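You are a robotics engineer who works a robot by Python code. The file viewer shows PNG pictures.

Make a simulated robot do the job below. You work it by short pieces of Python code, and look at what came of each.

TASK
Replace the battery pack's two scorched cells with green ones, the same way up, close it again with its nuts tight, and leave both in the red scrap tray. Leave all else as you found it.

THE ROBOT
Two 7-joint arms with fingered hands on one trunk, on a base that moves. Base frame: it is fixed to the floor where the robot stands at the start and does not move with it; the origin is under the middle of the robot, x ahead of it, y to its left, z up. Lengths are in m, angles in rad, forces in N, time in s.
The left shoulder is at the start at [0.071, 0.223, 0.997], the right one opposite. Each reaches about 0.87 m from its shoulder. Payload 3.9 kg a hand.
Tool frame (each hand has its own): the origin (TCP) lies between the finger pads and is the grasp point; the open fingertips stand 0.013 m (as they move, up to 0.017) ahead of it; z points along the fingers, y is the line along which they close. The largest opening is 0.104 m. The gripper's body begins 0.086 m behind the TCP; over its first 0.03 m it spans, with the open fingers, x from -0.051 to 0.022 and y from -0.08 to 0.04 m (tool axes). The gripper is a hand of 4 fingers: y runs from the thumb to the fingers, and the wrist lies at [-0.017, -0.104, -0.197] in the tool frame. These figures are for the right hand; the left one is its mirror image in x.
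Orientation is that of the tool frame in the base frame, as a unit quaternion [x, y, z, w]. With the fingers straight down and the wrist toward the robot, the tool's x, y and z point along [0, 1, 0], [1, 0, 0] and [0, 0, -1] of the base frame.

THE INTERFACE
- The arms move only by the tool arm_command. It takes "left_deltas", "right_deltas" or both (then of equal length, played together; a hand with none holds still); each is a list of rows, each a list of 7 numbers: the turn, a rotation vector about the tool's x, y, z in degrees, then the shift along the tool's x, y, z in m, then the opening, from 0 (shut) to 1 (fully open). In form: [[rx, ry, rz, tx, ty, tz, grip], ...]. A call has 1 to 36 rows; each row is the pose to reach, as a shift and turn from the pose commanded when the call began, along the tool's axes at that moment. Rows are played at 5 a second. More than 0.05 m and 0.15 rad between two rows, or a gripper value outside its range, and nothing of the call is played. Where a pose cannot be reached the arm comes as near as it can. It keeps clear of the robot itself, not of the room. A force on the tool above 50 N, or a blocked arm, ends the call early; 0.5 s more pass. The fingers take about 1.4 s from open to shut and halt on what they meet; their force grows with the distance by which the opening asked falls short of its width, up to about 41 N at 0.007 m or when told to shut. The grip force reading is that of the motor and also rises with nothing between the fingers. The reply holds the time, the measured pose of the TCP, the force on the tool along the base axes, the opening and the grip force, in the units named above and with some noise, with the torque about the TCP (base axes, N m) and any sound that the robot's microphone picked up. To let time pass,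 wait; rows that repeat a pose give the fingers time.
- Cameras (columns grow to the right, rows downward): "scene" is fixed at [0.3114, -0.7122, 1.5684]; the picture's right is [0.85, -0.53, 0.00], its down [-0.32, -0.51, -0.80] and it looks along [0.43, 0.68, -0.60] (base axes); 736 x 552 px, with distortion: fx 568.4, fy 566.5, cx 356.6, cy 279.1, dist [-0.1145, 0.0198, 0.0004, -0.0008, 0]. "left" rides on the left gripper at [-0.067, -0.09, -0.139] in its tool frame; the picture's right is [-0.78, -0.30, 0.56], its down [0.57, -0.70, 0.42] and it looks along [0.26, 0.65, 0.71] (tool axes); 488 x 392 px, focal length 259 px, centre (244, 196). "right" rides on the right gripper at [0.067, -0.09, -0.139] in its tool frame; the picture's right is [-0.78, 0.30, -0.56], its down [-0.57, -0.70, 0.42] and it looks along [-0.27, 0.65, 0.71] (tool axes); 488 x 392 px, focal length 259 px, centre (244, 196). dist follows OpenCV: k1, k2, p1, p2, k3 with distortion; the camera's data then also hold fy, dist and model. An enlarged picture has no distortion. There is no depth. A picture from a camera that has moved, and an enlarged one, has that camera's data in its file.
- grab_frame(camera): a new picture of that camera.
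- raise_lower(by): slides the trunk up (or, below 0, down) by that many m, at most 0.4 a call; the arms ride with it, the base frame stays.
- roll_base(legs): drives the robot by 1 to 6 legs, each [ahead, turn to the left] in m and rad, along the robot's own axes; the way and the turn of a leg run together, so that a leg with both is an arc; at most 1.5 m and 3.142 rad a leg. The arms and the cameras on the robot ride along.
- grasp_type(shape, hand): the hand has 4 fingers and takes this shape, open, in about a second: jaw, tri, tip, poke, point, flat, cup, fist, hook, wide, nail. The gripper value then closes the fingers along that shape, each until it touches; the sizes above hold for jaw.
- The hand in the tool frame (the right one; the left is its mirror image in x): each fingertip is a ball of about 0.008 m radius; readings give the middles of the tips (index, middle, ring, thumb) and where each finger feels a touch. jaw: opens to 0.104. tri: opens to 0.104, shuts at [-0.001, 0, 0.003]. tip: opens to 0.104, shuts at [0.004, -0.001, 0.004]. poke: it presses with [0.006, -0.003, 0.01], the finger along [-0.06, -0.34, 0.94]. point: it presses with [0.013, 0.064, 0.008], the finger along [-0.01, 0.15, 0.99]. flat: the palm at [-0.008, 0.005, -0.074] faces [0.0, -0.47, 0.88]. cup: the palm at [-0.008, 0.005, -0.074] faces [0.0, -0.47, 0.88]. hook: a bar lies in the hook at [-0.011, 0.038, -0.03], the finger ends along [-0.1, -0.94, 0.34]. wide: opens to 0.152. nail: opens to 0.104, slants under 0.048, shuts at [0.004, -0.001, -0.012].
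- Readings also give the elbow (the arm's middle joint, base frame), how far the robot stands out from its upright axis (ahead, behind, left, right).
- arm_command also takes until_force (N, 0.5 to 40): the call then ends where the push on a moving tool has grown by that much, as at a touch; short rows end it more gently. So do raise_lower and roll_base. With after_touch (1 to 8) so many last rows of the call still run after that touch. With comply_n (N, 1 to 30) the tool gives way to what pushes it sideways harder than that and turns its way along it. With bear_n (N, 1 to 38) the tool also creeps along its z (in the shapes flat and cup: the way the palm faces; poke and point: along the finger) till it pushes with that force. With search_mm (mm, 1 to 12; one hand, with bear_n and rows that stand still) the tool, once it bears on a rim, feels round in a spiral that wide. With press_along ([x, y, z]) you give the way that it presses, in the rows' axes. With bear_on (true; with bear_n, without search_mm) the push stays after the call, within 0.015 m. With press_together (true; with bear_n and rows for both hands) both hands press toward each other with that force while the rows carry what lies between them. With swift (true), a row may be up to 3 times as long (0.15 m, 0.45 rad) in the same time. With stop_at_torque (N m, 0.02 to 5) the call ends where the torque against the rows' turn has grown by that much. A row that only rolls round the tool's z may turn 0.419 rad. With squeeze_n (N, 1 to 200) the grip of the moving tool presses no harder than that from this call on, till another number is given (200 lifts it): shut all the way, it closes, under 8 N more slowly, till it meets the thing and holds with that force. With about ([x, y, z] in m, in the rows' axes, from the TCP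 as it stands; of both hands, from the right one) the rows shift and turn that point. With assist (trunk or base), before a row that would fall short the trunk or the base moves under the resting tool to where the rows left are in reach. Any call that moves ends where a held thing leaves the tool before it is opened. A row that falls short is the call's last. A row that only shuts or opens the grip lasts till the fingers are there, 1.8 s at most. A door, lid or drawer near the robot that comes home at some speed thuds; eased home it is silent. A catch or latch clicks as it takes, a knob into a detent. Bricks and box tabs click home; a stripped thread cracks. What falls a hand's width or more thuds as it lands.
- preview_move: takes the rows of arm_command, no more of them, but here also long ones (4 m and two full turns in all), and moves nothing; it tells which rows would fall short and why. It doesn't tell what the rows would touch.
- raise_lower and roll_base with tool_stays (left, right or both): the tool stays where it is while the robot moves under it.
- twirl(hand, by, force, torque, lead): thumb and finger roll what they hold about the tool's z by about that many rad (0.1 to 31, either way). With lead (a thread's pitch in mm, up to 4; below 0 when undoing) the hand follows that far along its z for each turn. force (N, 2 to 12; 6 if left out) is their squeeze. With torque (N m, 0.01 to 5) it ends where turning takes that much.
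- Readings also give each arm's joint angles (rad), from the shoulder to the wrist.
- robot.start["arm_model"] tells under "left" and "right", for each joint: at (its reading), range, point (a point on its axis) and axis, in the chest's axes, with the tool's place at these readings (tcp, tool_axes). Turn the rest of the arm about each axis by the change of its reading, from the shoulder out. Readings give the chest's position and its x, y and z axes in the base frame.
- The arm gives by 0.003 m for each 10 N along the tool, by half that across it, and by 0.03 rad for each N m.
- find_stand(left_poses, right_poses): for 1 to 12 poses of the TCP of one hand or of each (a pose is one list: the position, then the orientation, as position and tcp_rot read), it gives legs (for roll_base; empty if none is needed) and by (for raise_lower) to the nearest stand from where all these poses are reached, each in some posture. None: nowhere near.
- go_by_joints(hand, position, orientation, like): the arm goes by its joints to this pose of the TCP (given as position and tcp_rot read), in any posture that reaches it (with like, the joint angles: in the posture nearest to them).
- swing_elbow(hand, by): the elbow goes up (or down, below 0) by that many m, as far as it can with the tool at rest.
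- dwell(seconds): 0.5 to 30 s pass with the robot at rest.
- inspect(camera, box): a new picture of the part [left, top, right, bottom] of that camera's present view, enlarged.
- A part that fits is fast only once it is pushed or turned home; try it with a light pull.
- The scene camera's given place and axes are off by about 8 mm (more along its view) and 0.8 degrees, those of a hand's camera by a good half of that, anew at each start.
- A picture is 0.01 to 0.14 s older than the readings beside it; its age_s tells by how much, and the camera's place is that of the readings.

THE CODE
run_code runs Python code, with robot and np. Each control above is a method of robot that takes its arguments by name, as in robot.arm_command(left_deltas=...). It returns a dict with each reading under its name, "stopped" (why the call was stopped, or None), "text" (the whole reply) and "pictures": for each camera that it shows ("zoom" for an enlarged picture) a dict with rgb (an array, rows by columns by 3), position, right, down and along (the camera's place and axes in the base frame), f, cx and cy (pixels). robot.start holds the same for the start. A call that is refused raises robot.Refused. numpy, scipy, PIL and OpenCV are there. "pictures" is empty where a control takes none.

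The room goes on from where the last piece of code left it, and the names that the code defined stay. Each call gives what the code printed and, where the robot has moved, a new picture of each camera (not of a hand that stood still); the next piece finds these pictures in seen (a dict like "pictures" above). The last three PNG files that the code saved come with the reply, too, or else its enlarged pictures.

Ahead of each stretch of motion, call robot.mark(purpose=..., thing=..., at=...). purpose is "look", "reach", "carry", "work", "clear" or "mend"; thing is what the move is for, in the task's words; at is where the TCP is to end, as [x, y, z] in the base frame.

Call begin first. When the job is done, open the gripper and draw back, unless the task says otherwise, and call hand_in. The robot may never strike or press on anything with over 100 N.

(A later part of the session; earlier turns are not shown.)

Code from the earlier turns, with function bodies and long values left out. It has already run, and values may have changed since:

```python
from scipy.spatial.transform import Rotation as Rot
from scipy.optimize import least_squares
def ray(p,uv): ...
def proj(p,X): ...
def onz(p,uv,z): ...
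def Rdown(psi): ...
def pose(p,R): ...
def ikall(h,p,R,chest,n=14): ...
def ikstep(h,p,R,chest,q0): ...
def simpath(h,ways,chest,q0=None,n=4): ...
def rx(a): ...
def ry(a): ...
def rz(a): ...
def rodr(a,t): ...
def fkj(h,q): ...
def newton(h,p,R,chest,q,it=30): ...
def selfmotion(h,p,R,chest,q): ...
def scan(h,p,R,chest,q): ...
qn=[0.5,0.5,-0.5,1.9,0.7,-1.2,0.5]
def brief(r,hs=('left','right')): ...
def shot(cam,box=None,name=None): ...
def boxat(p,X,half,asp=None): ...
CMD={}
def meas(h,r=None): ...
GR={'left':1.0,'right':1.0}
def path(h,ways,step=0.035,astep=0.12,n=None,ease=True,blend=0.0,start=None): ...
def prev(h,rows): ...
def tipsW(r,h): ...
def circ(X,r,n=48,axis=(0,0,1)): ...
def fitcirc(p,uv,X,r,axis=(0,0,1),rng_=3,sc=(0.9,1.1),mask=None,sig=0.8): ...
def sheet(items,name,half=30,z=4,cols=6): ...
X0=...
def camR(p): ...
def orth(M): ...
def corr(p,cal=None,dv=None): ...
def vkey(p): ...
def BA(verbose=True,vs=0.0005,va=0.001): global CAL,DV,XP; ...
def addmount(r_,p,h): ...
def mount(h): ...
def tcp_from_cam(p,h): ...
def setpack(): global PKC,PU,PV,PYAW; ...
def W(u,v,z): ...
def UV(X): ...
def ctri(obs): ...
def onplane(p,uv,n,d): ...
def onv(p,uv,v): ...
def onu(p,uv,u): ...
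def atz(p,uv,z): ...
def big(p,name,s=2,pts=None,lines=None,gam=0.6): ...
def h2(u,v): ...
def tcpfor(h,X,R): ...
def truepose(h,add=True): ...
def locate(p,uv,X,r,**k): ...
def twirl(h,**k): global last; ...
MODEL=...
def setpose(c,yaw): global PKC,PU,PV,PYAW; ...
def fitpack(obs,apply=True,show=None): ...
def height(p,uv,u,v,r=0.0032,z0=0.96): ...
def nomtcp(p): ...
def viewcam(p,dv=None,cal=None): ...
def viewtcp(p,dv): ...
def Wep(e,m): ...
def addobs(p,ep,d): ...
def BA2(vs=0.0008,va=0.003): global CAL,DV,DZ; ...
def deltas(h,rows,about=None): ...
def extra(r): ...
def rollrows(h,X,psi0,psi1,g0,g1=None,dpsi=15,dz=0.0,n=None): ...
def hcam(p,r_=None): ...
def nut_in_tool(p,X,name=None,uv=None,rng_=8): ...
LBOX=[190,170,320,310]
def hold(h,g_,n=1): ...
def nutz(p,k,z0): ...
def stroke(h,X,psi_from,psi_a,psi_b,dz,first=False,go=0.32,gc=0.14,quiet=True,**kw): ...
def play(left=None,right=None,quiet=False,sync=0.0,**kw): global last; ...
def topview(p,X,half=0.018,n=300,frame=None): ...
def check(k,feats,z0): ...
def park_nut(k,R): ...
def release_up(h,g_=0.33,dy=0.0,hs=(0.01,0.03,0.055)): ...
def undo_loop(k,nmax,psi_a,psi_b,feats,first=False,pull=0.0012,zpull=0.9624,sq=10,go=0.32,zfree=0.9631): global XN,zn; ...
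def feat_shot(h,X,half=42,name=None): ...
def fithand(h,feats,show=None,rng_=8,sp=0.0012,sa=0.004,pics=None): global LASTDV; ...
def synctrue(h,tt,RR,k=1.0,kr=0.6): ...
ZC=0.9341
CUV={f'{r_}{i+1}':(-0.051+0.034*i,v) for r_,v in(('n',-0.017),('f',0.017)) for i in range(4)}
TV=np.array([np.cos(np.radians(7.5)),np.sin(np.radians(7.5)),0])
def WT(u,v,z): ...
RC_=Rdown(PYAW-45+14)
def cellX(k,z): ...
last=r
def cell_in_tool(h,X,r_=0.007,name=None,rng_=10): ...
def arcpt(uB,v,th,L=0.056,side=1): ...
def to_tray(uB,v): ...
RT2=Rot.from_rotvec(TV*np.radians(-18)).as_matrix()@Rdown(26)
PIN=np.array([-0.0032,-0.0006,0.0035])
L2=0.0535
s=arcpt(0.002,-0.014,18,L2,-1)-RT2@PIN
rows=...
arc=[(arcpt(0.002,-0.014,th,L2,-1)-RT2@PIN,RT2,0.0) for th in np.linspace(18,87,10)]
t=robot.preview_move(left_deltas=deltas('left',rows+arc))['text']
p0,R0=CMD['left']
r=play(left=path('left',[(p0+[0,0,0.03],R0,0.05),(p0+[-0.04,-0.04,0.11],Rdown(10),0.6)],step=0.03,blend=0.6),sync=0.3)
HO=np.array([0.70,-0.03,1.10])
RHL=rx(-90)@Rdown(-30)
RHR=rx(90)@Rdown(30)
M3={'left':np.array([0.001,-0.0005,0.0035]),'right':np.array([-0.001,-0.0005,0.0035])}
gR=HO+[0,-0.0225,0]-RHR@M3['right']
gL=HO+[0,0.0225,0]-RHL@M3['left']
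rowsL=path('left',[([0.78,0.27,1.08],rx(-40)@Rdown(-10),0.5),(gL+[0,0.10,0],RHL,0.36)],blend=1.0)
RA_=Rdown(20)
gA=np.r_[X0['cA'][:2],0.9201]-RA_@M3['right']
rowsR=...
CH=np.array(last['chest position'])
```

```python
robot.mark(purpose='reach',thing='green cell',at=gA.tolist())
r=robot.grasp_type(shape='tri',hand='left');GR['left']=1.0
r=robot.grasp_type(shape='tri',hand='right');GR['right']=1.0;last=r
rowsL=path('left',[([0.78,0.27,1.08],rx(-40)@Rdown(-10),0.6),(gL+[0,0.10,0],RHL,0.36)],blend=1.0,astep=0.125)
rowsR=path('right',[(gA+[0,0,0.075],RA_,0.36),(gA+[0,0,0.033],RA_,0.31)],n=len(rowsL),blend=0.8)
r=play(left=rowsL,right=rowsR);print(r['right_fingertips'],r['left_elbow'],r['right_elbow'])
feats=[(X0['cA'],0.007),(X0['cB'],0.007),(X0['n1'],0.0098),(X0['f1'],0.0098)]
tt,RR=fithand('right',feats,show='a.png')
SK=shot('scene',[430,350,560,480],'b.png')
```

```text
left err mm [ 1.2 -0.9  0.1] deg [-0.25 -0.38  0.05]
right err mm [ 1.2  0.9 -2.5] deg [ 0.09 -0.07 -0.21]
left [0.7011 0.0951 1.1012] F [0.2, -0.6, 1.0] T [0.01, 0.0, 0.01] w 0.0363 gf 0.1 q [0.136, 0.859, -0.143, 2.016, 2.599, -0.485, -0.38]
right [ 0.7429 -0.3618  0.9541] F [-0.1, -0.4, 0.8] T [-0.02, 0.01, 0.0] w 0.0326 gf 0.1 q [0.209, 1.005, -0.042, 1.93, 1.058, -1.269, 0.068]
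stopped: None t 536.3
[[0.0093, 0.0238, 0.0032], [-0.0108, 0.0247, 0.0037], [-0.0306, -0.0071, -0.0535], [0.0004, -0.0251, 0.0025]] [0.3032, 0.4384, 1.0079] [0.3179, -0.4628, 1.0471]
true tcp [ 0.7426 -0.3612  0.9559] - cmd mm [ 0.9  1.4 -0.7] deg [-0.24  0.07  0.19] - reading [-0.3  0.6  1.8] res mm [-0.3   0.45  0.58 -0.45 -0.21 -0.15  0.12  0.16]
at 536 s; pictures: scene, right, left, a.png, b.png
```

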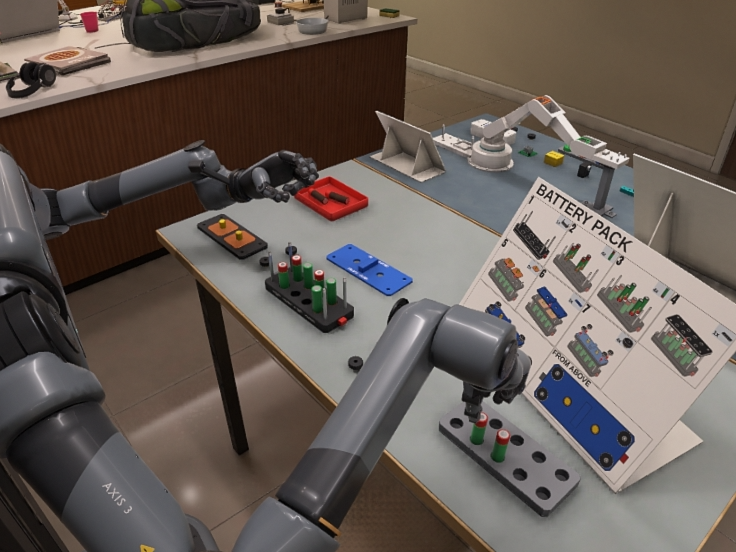

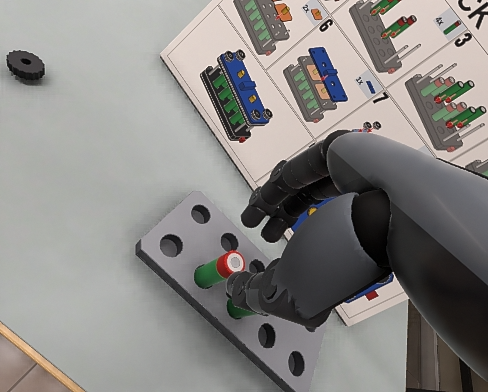

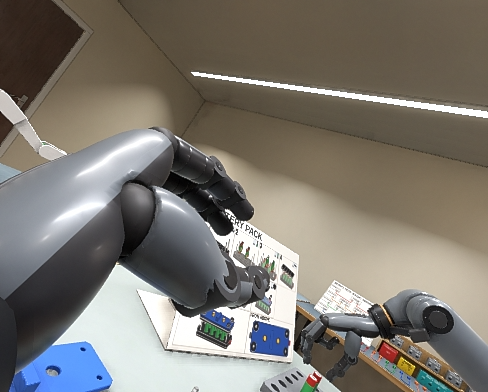

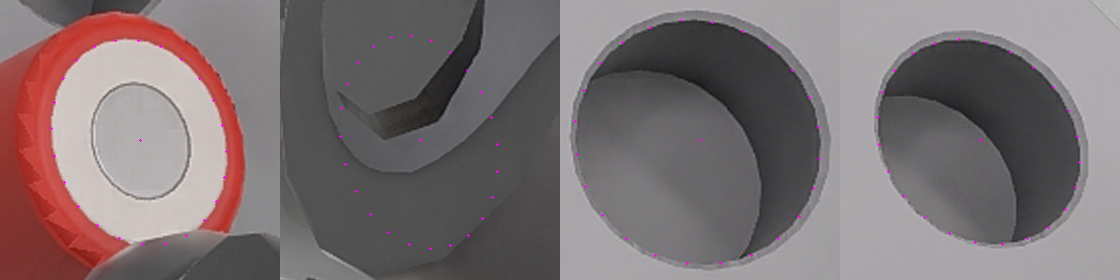

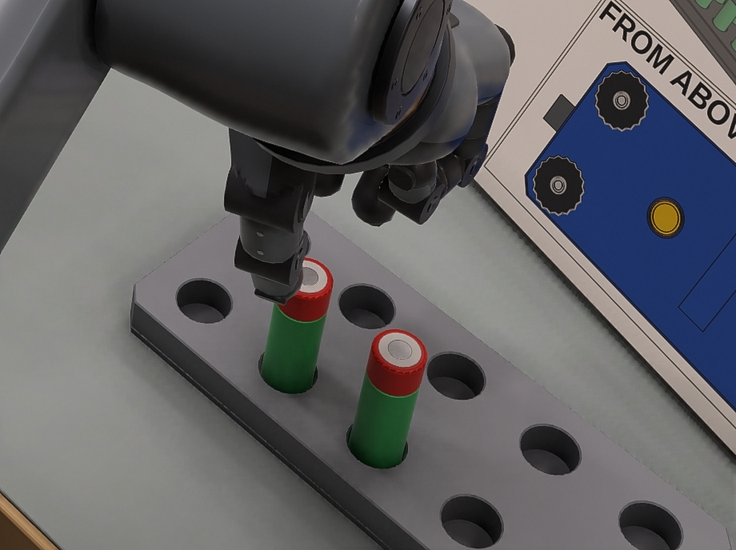

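```python
SPK=shot('scene',[255,235,365,335],'a.png');SLD=shot('scene',[318,232,420,305],'b.png')
q=corr(SPK)
for k in('n2','n3'):
    X=W(*CUV[k],0.883);c,rr,Q=fitcirc(q,proj(q,X),X,0.0095,rng_=4,sc=(0.97,1.03));print('socket',k,UV(onz(q,c,0.883)),rr,height(SPK,c,*CUV[k],r=0.0095,z0=0.883))
for k in('n1','n4','f1','f2','f3','f4'):
    X=W(*MODEL['c'+k][:3]);c,rr,Q=fitcirc(q,proj(q,X),X,0.007,rng_=3,sc=(0.97,1.03));print(k,((UV(onz(q,c,ZC))[:2]-MODEL['c'+k][:2])*1000).round(1),end=' ')
print()
tt,RR=fithand('right',[(X0['cA'],0.007),(X0['n1'],0.0098),(X0['f1'],0.0098),(X0['n4'],0.0098)])
synctrue('right',tt,RR,k=0.4,kr=0.0)
r=play(right=path('right',[(gA+[0,0,0.016],RA_,0.30),(gA,RA_,0.30)],n=5))
P=cell_in_tool('right',X0['cA'],name='c.png')
```

```text
socket n2 [-0.016  -0.0174  0.883 ] 0.00941650263038679 [-0.0169 -0.0168  0.8822]
socket n3 [ 0.0179 -0.0174  0.883 ] 0.009404664980427569 [ 0.0171 -0.0168  0.8822]
n1 [ 0.1 -0.1] n4 [ 0.  -0.3] f1 [0. 0.] f2 [0.1 0.1] f3 [ 0.1 -0. ] f4 [ 0.1 -0. ] 
true tcp [ 0.7421 -0.3615  0.9557] - cmd mm [ 0.4  1.2 -0.9] deg [ 0.06  0.02 -0.28] - reading [-0.8  0.3  1.6] res mm [-0.01 -0.   -0.02 -0.05 -0.    0.03  0.03  0.02]
right err mm [-0.2  0.4  0.2] deg [ 0.03 -0.16 -0.21]
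right [ 0.7415 -0.3623  0.9238] F [1.2, 0.0, -0.3] T [0.02, -0.01, 0.03] w 0.0323 gf 0.1 q [0.176, 0.974, -0.077, 1.909, 1.014, -1.208, 0.047]
stopped: None t 537.7
cell top px [324.8 226. ] r 6.99 off mm [-0.7 -1.2  0. ] in tool [-2.1 -1.8 -6.9]
at 538 s; pictures: scene, right, a.png, b.png, c.png
```

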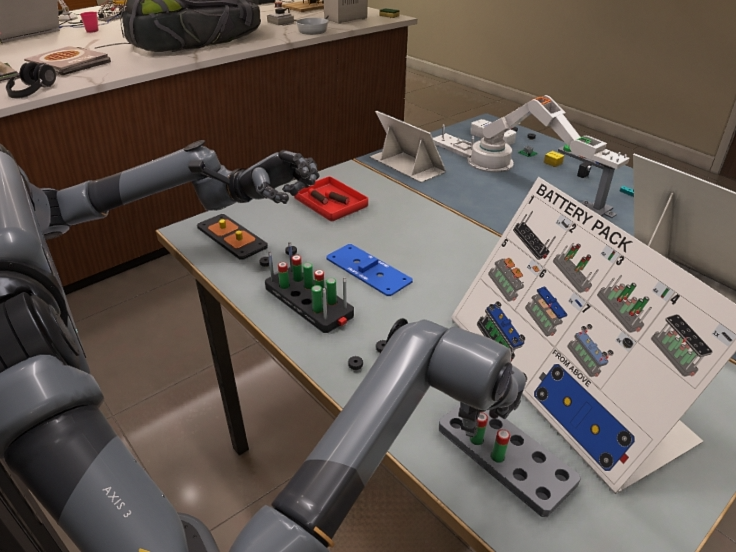

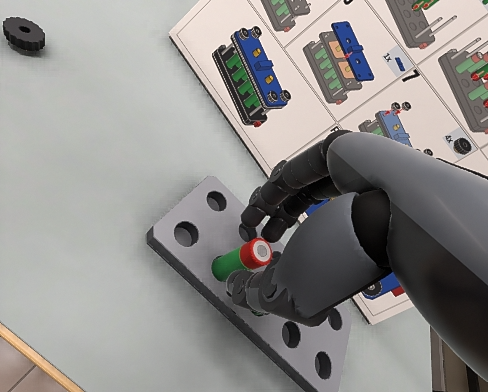

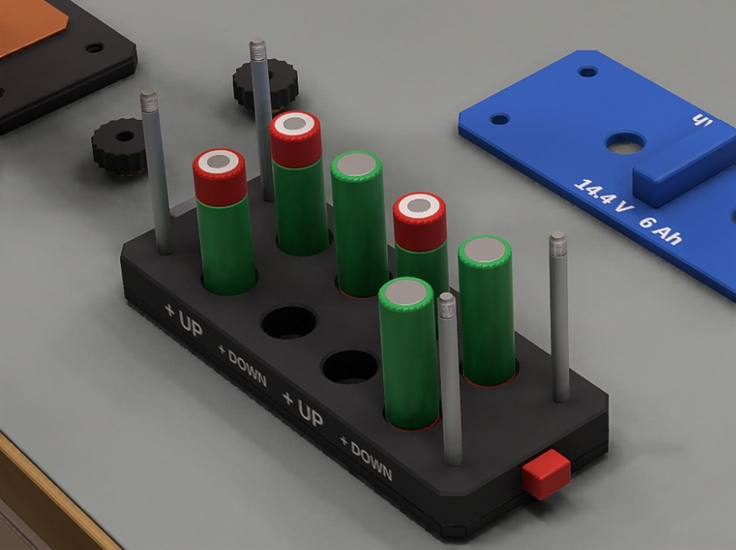

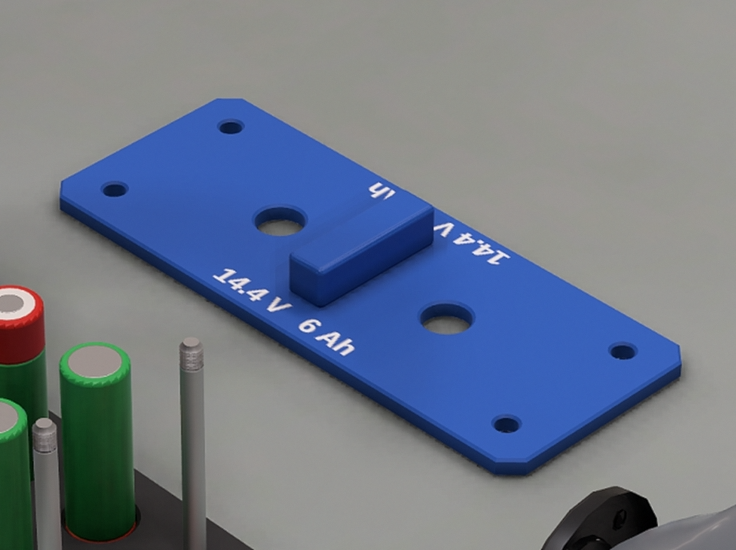

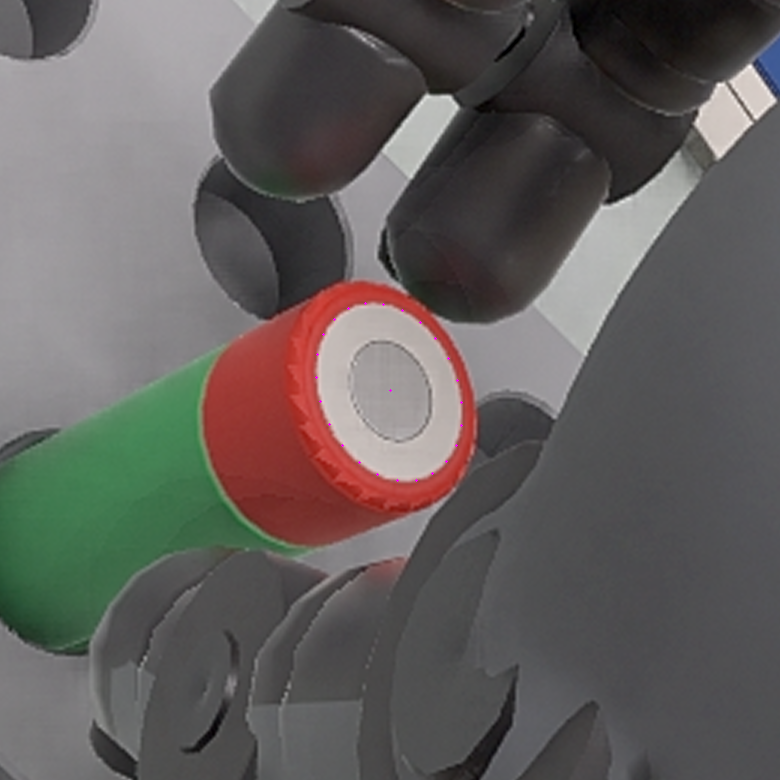

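```python
ZS=0.8822
g2=gA+RA_@np.array([-0.0008,-0.0016,0])
r=play(right=[(g2,RA_,0.26),(g2,RA_,0.0)],squeeze_n=16);print(r['right_fingertips'])
P=cell_in_tool('right',X0['cA'],name='a.png')
robot.mark(purpose='carry',thing='green cell',at=gR.tolist())
r=play(right=path('right',[(g2+[0,0,0.022],RA_,None)],n=4),until_force=3);print(r['right_fingertips'])
P=cell_in_tool('right',X0['cA']+[0,0,0.022],name='b.png')
SK=shot('scene',[430,350,560,480],'c.png')
```

```text
right err mm [0.5 0.2 0.3] deg [ 0.03 -0.16 -0.21]
right [ 0.7409 -0.3638  0.9239] F [-0.4, 0.0, -0.1] T [0.0, -0.03, 0.01] w 0.0117 gf 11.0 q [0.171, 0.976, -0.073, 1.909, 1.018, -1.208, 0.044]
stopped: None t 539.4
>> right_touch: [[0.0042, 0.0078, 0.0039], [-0.0069, 0.0053, 0.0039], -, [-0.0004, -0.0086, 0.0022]]
[[0.0079, 0.0119, 0.0032], [-0.0109, 0.01, 0.0036], [-0.0298, -0.0071, -0.0552], [0.0001, -0.0166, 0.0018]]
cell top px [320.6 219.5] r 7.04 off mm [-0.4 -1.1  0. ] in tool [-0.8 -0.6 -6.4]
right err mm [ 0.7  0.1 -0.1] deg [ 0.03 -0.16 -0.21]
right [ 0.7411 -0.3639  0.9455] F [-0.2, -0.4, -1.0] T [-0.01, 0.02, -0.01] w 0.0117 gf 11.0 q [0.192, 0.998, -0.045, 1.929, 1.047, -1.25, 0.059]
stopped: None t 540.8
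>> right_touch: [[0.0043, 0.0076, 0.0037], [-0.0067, 0.0053, 0.0032], -, [0.0005, -0.009, 0.0012]]
[[0.0079, 0.0119, 0.0032], [-0.0109, 0.01, 0.0036], [-0.0296, -0.004, -0.0637], [0.0, -0.015, 0.0018]]
cell top px [322.2 217.4] r 6.97 off mm [ 0.  -0.9  0. ] in tool [-1.   0.1 -6.5]
at 541 s; pictures: scene, right, a.png, b.png, c.png
```

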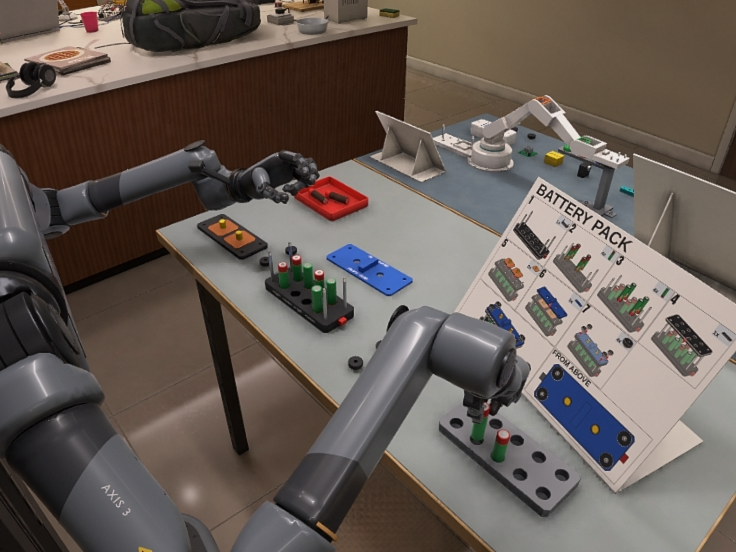

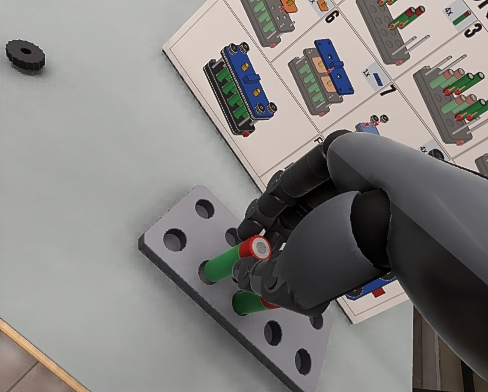

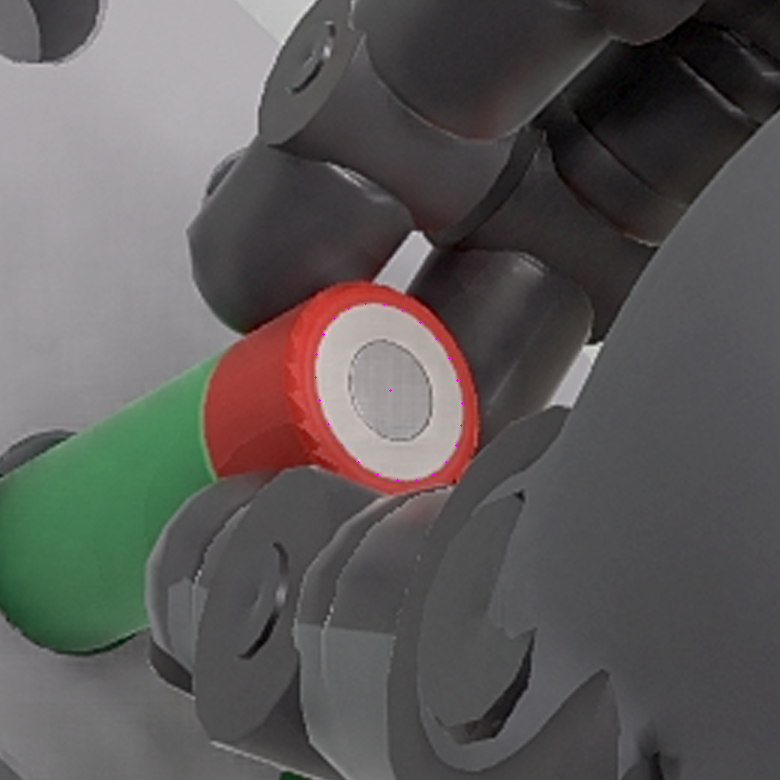

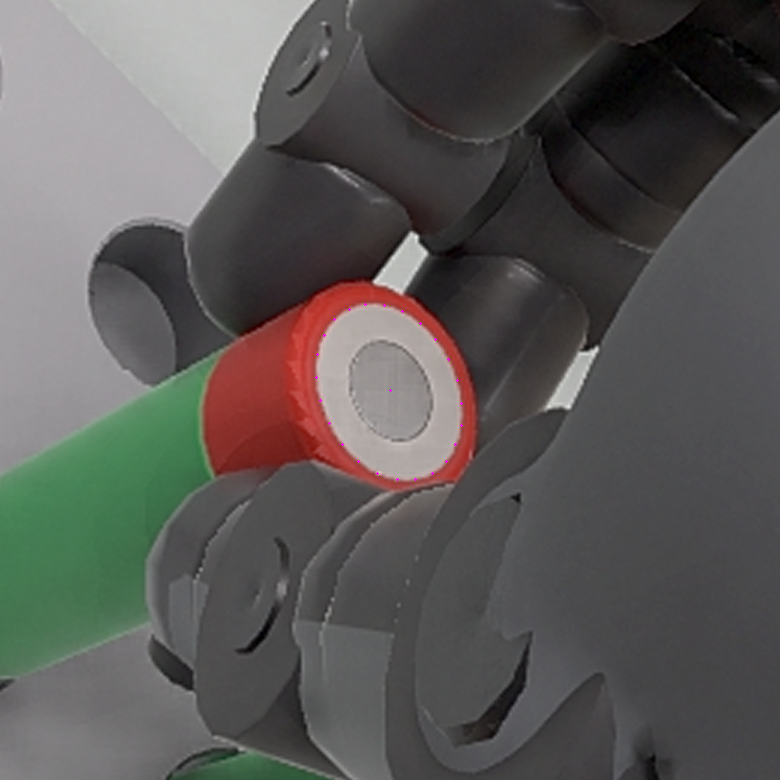

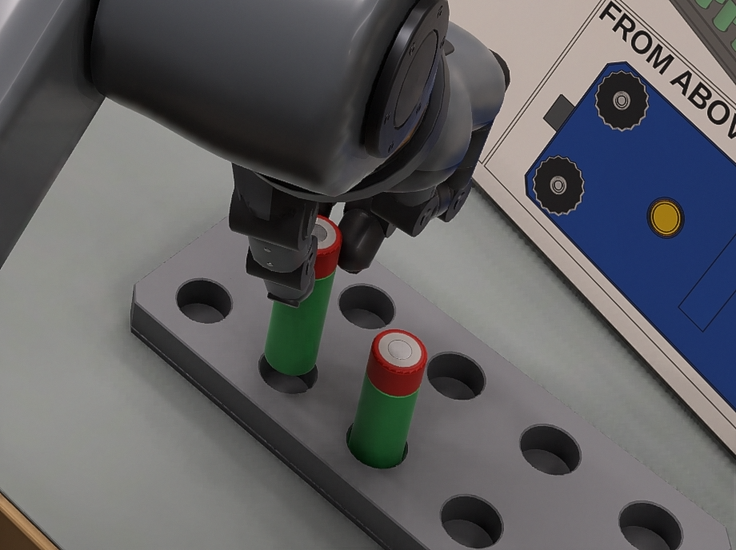

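```python
p0=CMD['right'][0]
rows=path('right',[(p0+[0,0.004,0.04],RA_,None),([0.72,-0.25,1.06],rx(35)@Rdown(25),None),(gR,RHR,None)],step=0.03,astep=0.11,blend=1.0)
r=play(right=rows,sync=0.3);print(r['right_fingertips'],r['right_elbow'])
RH1=shot('right',[150,170,310,310],'a.png');LH1=shot('left',[200,190,380,335],'b.png');SH1=shot('scene',[250,150,400,262],'c.png')
```

```text
right err mm [-1.2 -1.9  0.6] deg [ 0.13 -0.09 -0.26]
right [ 0.6987 -0.0579  1.1017] F [-0.9, -0.3, -0.6] T [-0.03, 0.0, 0.02] w 0.0117 gf 10.5 q [0.063, 0.223, 0.01, 2.129, 1.681, -0.798, 0.119]
stopped: None t 544.6
>> right_touch: [[0.0034, 0.008, 0.0039], [-0.0067, 0.0056, 0.0039], -, [0.0002, -0.0093, 0.0018]]
[[0.0079, 0.0119, 0.0032], [-0.011, 0.0107, 0.003], [-0.0296, -0.004, -0.0637], [0.0, -0.015, 0.0018]] [0.2891, -0.2867, 0.9134]
at 545 s; pictures: scene, right, a.png, b.png, c.png
```

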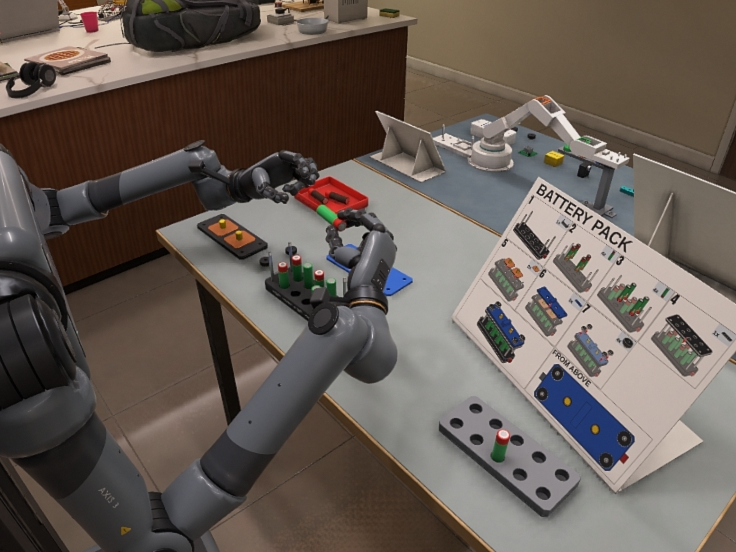

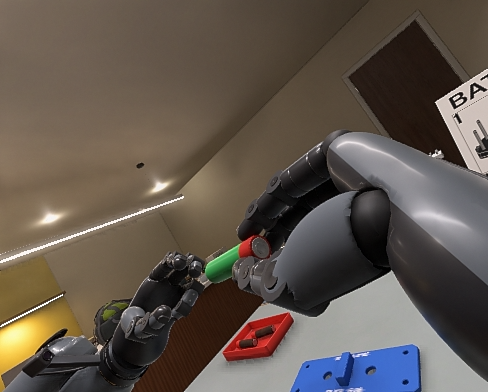

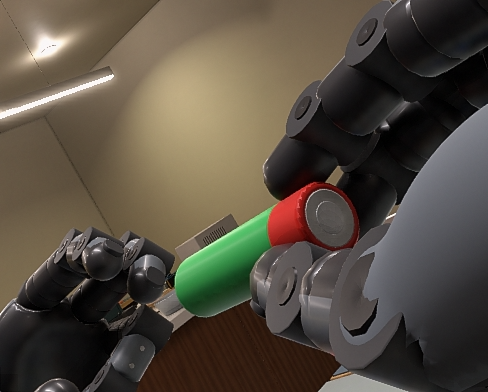

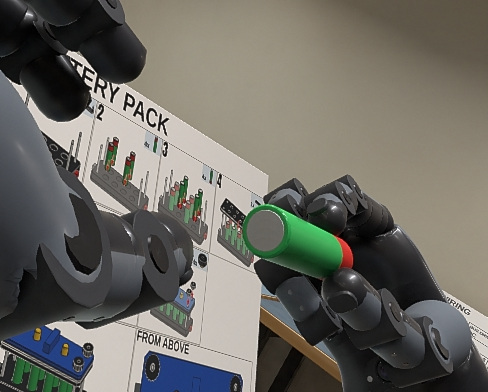

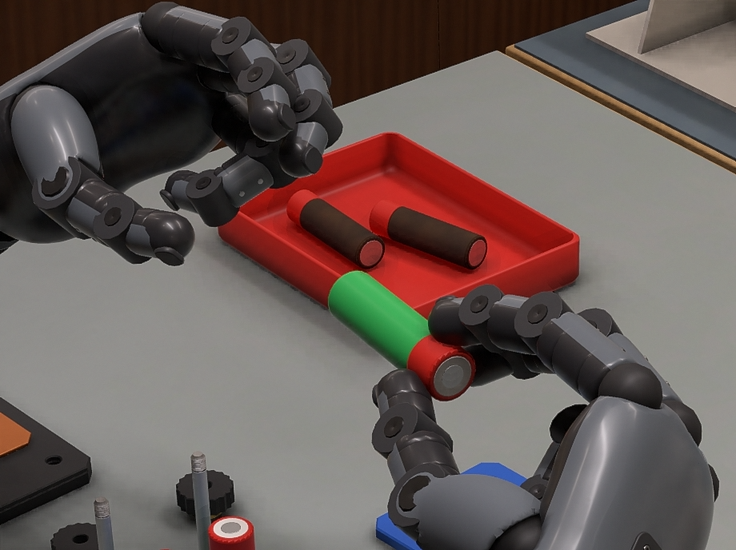

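```python
qR=hcam(RH1);qL=hcam(LH1);qS=corr(SH1)
ax=np.array([0,1.,0]);Pp=HO-[0,0.0325,0];Pm=HO+[0,0.0325,0]
items=[]
for it in range(2):
    items=[];O=[]
    for p,q,uv,end,r_,mask in [(RH1,qR,(331,211),0,0.007,None),(SH1,qS,(453,374),0,0.007,None),(LH1,qL,(266,229),1,0.007,None),
        (SH1,qS,(352,296),1,0.0088,lambda E:E@np.array([-0.75,-0.6])>0.1),(RH1,qR,(201,290),1,0.0088,lambda E:E@np.array([-0.85,0.5])>0.1)]:
        X=Pp if end==0 else Pm-(ax*0.001 if mask else 0)
        c,rr,Q=fitcirc(q,uv,X,r_,axis=ax,rng_=6,sc=(0.99,1.01),mask=mask);items.append((p,c,Q));O.append((q,c,end,0.001 if mask else 0))
    def f(x):
        a=np.array([x[3],1,x[4]]);a/=np.linalg.norm(a);o=[]
        for q,c,end,off in O:
            X=x[:3]+a*(0.0325-off)*(1 if end else -1);o.append((proj(q,X)-c)*np.linalg.norm(X-q['position'])/q['f']*1000)
        return np.concatenate(o)
    s=least_squares(f,np.r_[HO,0,0],x_scale=1e-3);ax=np.array([s.x[3],1,s.x[4]]);ax/=np.linalg.norm(ax);Pp=s.x[:3]-ax*0.0325;Pm=s.x[:3]+ax*0.0325
    print(s.x,ax,Pm,s.fun.round(1))
sheet(items,'a.png',half=50,z=2,cols=5)
t,R=qL['tcp'];print('minus end in left tool',R.T@(Pm-t),'left tcp',t,CMD['left'][0])
```

```text
[ 0.7007 -0.0292  1.1002 -0.0042 -0.0199] [-0.0042  0.9998 -0.0199] [0.7005 0.0033 1.0995] [-0.1  0.   0.1  0.  -0.2  0.3  0.   0.1 -0.2 -0.3]
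[ 0.7007 -0.0292  1.1001 -0.0056 -0.0209] [-0.0056  0.9998 -0.0209] [0.7005 0.0033 1.0994] [-0.1  0.   0.1  0.  -0.2  0.3 -0.   0.  -0.2 -0.4]
minus end in left tool [ 0.0002 -0.0021  0.0903] left tcp [0.7021 0.0936 1.1004] [0.6999 0.096  1.1011]
at 545 s; pictures: a.png
```

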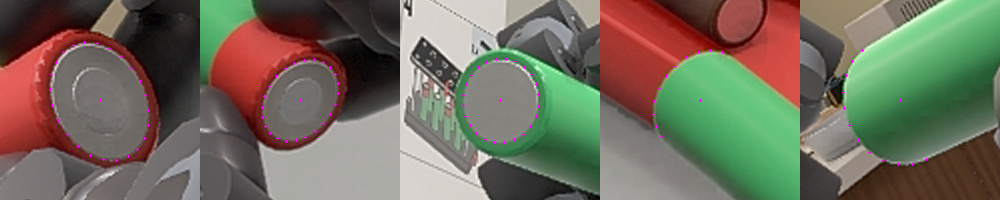

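```python
def align(R,zdir):
    z=R[:,2];c=np.cross(z,zdir);return Rot.from_rotvec(c/np.linalg.norm(c)*np.arcsin(np.linalg.norm(c))).as_matrix()@R
RHL2=align(RHL,-ax);END=np.array([0.0012,0.0,-0.0055])
CMD['left']=(CMD['left'][0]+[0.001,-0.001,-0.0002],CMD['left'][1])
gL=Pm-RHL2@END
robot.mark(purpose='reach',thing='green cell',at=gL.tolist())
r=play(left=path('left',[(gL+ax*0.03,RHL2,0.33),(gL,RHL2,0.30)],step=0.02,blend=0.5));print(r['left_fingertips'])
def end_in_tool(h,X,axis,name=None,rng_=12,box=None):
    p=shot(h,box or (LBOX if h=='left' else [168,170,298,310]));q=hcam(p);t,R=q['tcp']
    c,rr,Q=fitcirc(q,proj(q,X),X,0.007,axis=axis,rng_=rng_,sc=(0.97,1.03));o,d=ray(q,c);P=o+d*((X-o)@axis)/(d@axis)
    print('end px',c.round(1),'r %.2f'%(rr*1000),'off mm',((P-X)*1000).round(1),'in tool',(R.T@(P-t)*1000).round(1))
    if name:sheet([(p,c,Q)],name,half=130,z=3,cols=1)
    return R.T@(P-t)
e=end_in_tool('left',Pm,ax,'a.png');SH2=shot('scene',[280,175,380,250],'c.png')
```

```text
left err mm [-3.4  1.  -0.7] deg [-0.27 -0.2   0.06]
left [ 0.6965 -0.0012  1.0999] F [0.1, -0.6, -0.4] T [-0.03, -0.02, -0.01] w 0.0315 gf 0.1 q [0.253, 0.726, -0.367, 2.094, 2.328, -0.244, -0.255]
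stopped: None t 546.2
>> right_touch: [[0.0045, 0.0081, 0.0033], [-0.0074, 0.007, 0.0036], -, [-0.0014, -0.0089, 0.0032]]
[[-0.0083, 0.0226, 0.0042], [0.0112, 0.0236, 0.0034], [0.0298, -0.0068, -0.054], [0.0002, -0.0238, 0.004]]
end px [187.5 201.3] r 6.93 off mm [-0.9  0.   0.5] in tool [ 1.6  1.5 -5.6]
at 546 s; pictures: scene, left, a.png, c.png
```

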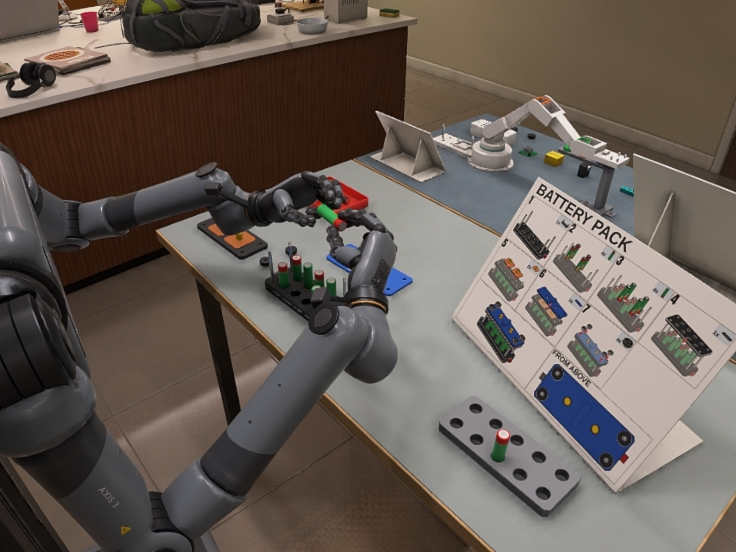

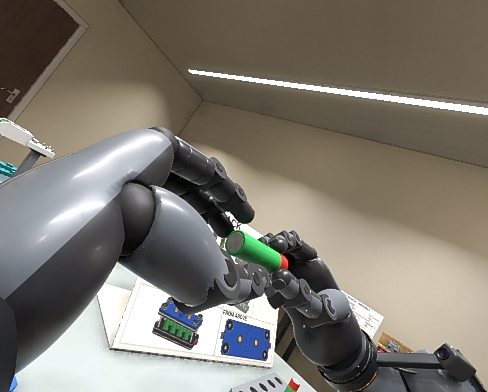

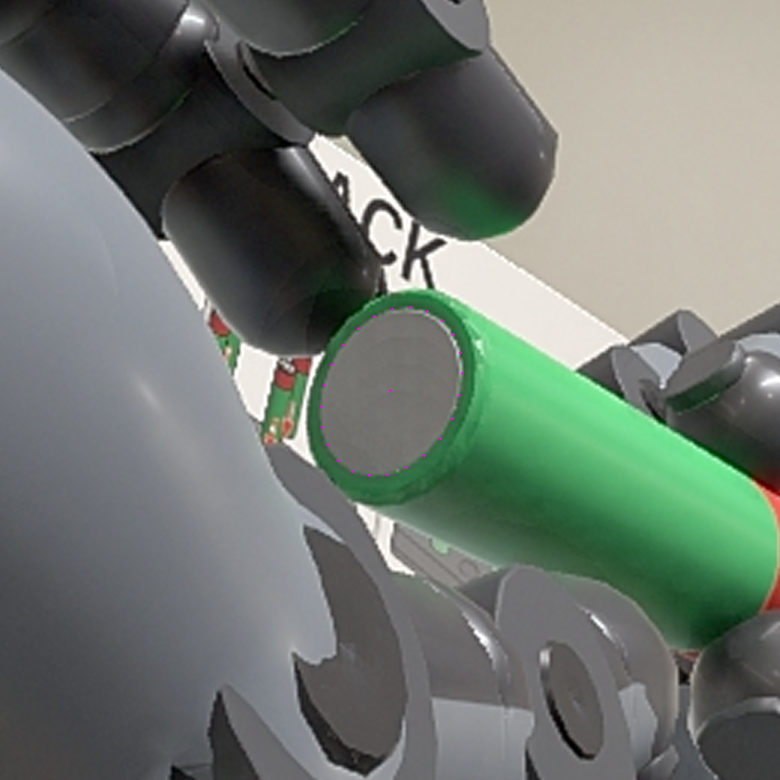

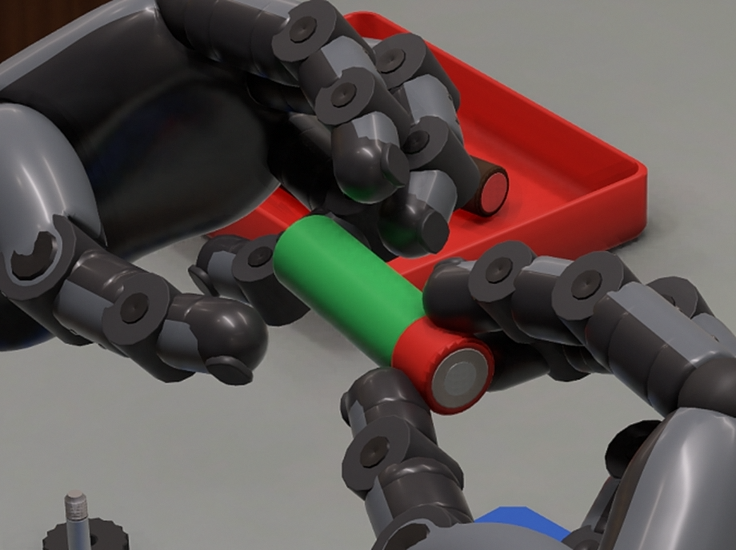

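```python
gL2=gL+RHL2@np.array([0.0003,0.0012,0])
robot.mark(purpose='carry',thing='green cell',at=gL2.tolist())
r=play(left=[(gL2,RHL2,0.26),(gL2,RHL2,0.0),(gL2,RHL2,0.0)],squeeze_n=16);print(r['left_fingertips'],r['right_gripper_force'],r['right_ft_force'])
e=end_in_tool('left',Pm,ax,'a.png');SH2=shot('scene',[280,175,380,250],'c.png')
```

```text
left err mm [-1.8  0.6  0.4] deg [-0.19 -0.2   0.2 ]
left [ 0.6993 -0.0016  1.1013] F [-1.2, 0.2, 0.3] T [0.0, -0.01, 0.01] w 0.0096 gf 12.3 q [0.258, 0.728, -0.368, 2.091, 2.328, -0.243, -0.251]
stopped: None t 547.9
>> left_mean force: [-0.42, 0.1, 0.13]
>> left_touch: [[-0.0039, 0.0072, 0.0035], [0.0082, 0.0078, 0.0047], -, [-0.0001, -0.0072, 0.0038]]
>> right_mean force: [-0.12, -0.11, -0.58]
>> right_touch: [[0.0033, 0.0078, 0.0043], [-0.0061, 0.0067, 0.0057], -, [-0.0008, -0.0087, 0.0018]]
[[-0.0083, 0.0104, 0.0042], [0.0107, 0.012, 0.0045], [0.0294, -0.0072, -0.0573], [-0.0004, -0.0136, 0.0025]] 15.9 [1.5, 0.2, -0.7]
end px [190.8 205.2] r 6.72 off mm [-0.7  0.   1.9] in tool [ 0.9 -0.2 -6. ]
at 548 s; pictures: scene, left, a.png, c.png
```

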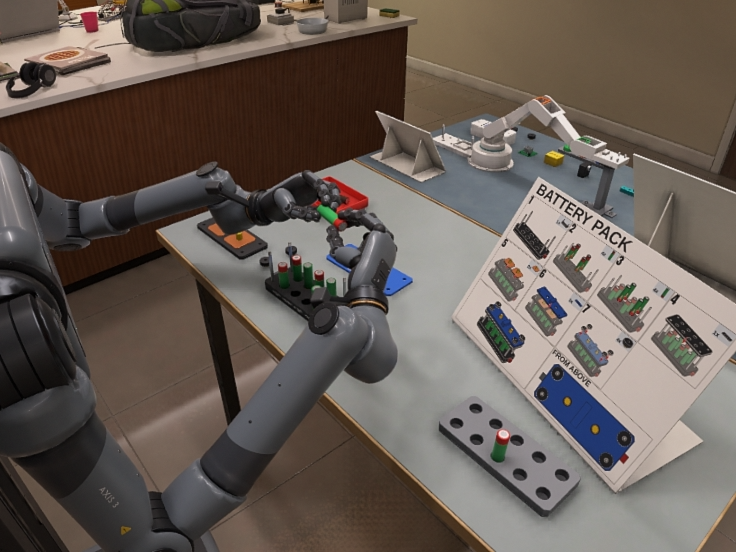

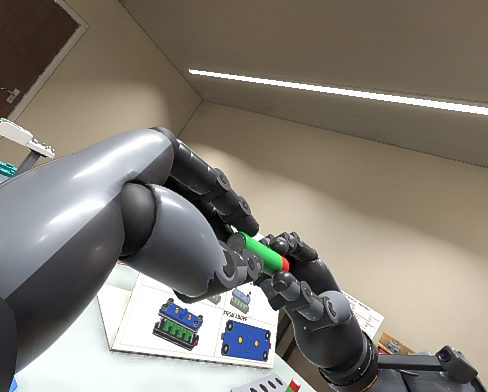

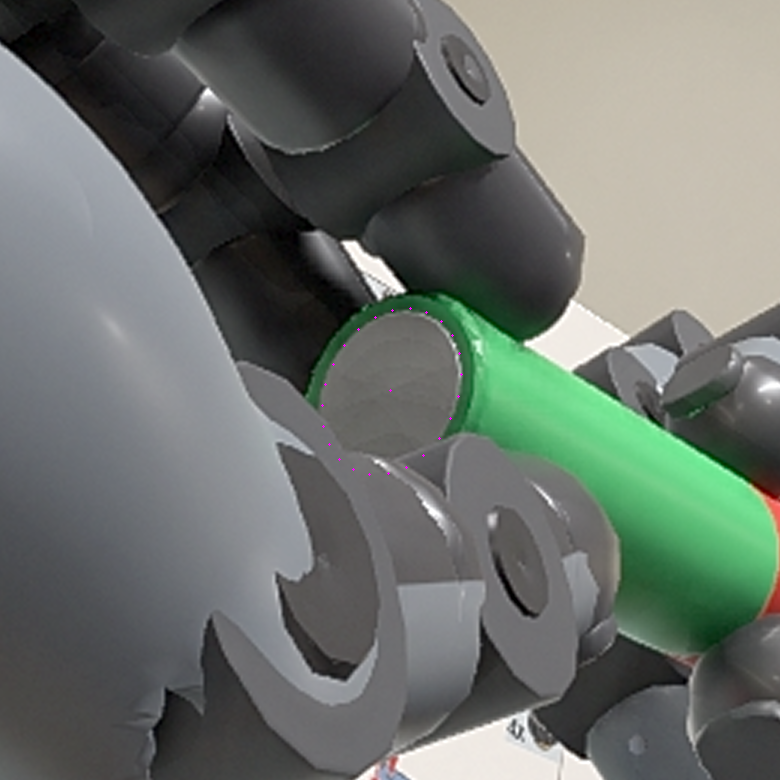

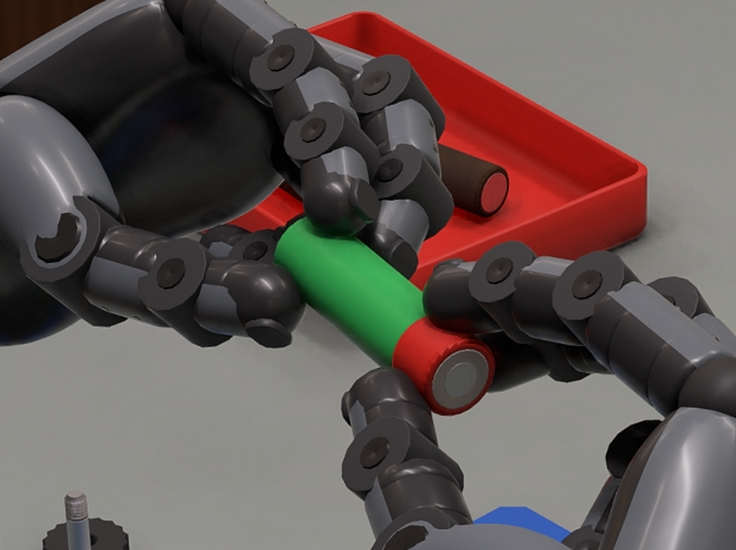

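```python
p0,R0=CMD['right']
robot.mark(purpose='clear',thing='green cell',at=(p0+[0,-0.045,0]).tolist())
r=play(right=[(p0,R0,0.34),(p0+[0,-0.008,0],R0,0.35),(p0+[0,-0.026,0],R0,0.36),(p0+[0,-0.05,0],R0,0.38)],quiet=True)
print(r['left_gripper_force'],r['left_gripper_width']);e=end_in_tool('left',Pm,ax);SH2=shot('scene',[280,175,380,250],'a.png')
RI=Rdown(PYAW-57);END=np.array([0.001,-0.0002,-0.006])
sock={k:W(u,-0.0169,ZS) for k,u in(('n2',-0.017),('n3',0.017))}
gI=sock['n2']+[0,0,-0.0131+0.065]-RI@END;print(gI)
RB_=Rdown(25);MIDR=np.array([0.0038,-0.0008,0.0035]);gB=np.r_[X0['cB'][:2],0.9201]-RB_@MIDR
robot.mark(purpose='carry',thing='green cell',at=gI.tolist())
rowsL=path('left',[(gI+[0.003,-0.015,0.125],rx(-25)@Rdown(-42),None),(gI+[0,0,0.09],RI,None),(gI+[0,0,0.028],RI,None)],step=0.025,astep=0.11,blend=1.0)
rowsR=path('right',[([0.715,-0.26,1.07],rx(35)@Rdown(27),0.7),(gB+[-0.003,0.01,0.08],RB_,1.0)],n=len(rowsL),blend=1.0)
print(robot.preview_move(left_deltas=deltas('left',rowsL),right_deltas=deltas('right',rowsR))['text'])
```

```text
>> left_touch: [[-0.0039, 0.0074, 0.004], [0.008, 0.0072, 0.0041], -, [0.0003, -0.0074, 0.0032]]
14.9 0.0093
end px [190.7 203.4] r 6.63 off mm [0.2 0.  1.8] in tool [ 0.8  0.3 -5.9]
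[0.6789 0.0811 0.9281]
every row is in reach
left fingertips at the last pose, as now bent (base frame): [[0.68, 0.069, 0.954], [0.695, 0.081, 0.953], [0.697, 0.107, 1.022], [0.669, 0.092, 0.954]]
right fingertips at the last pose, as now bent (base frame): [[0.768, -0.376, 1.0], [0.775, -0.395, 1.0], [0.752, -0.426, 1.057], [0.72, -0.409, 1.0]]
at 550 s; pictures: scene, right, a.png
```

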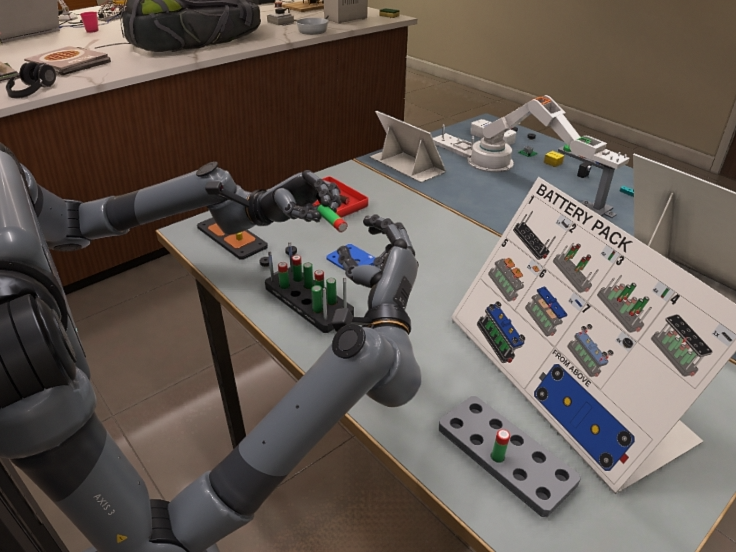

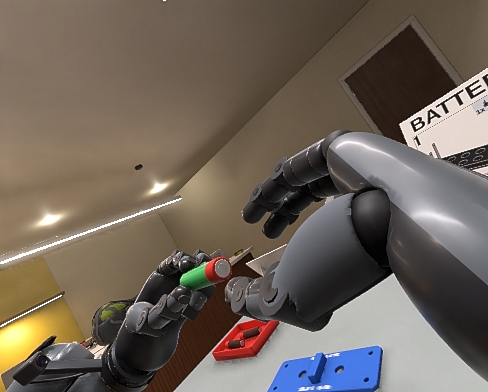

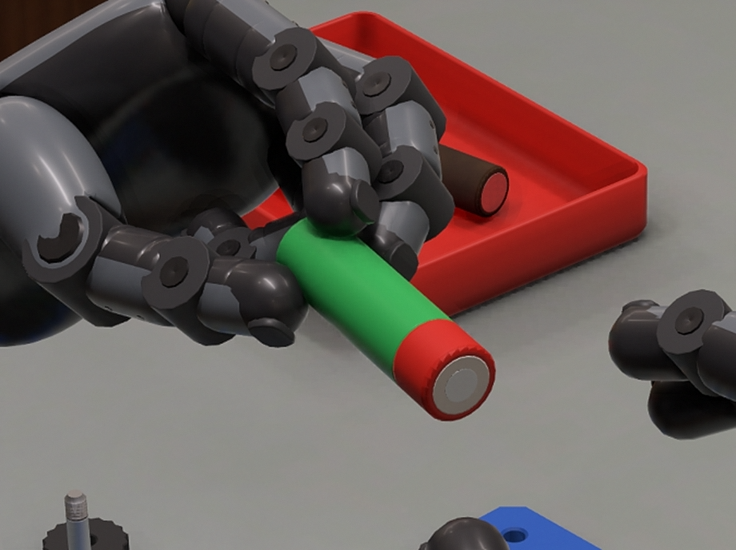

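```python
r=play(left=rowsL,right=rowsR,sync=0.25)
LI=shot('left',[200,195,330,320],'a.png');SI=shot('scene',[255,235,355,320],'b.png');LIf=shot('left')
```

```text
left err mm [-0.2 -0.5 -0.6] deg [-0.32 -0.13  0.07]
right err mm [ 0.1 -0.3  0. ] deg [ 0.04 -0.16  0.07]
left [0.6787 0.0806 0.9555] F [0.1, 1.0, -0.1] T [-0.02, -0.02, 0.0] w 0.01 gf 16.2 q [1.614, 1.319, -1.838, 2.274, 1.044, -0.541, 0.775]
right [ 0.7459 -0.3968  1.0036] F [0.1, 1.0, 0.5] T [0.02, -0.01, -0.03] w 0.0987 gf 0.0 q [0.281, 1.089, 0.037, 1.84, 1.253, -1.339, -0.103]
stopped: None t 554.5
>> left_touch: [[-0.0039, 0.0067, 0.004], [0.006, 0.008, 0.0028], -, [-0.0004, -0.0085, 0.0034]]
at 554 s; pictures: scene, right, left, a.png, b.png
```

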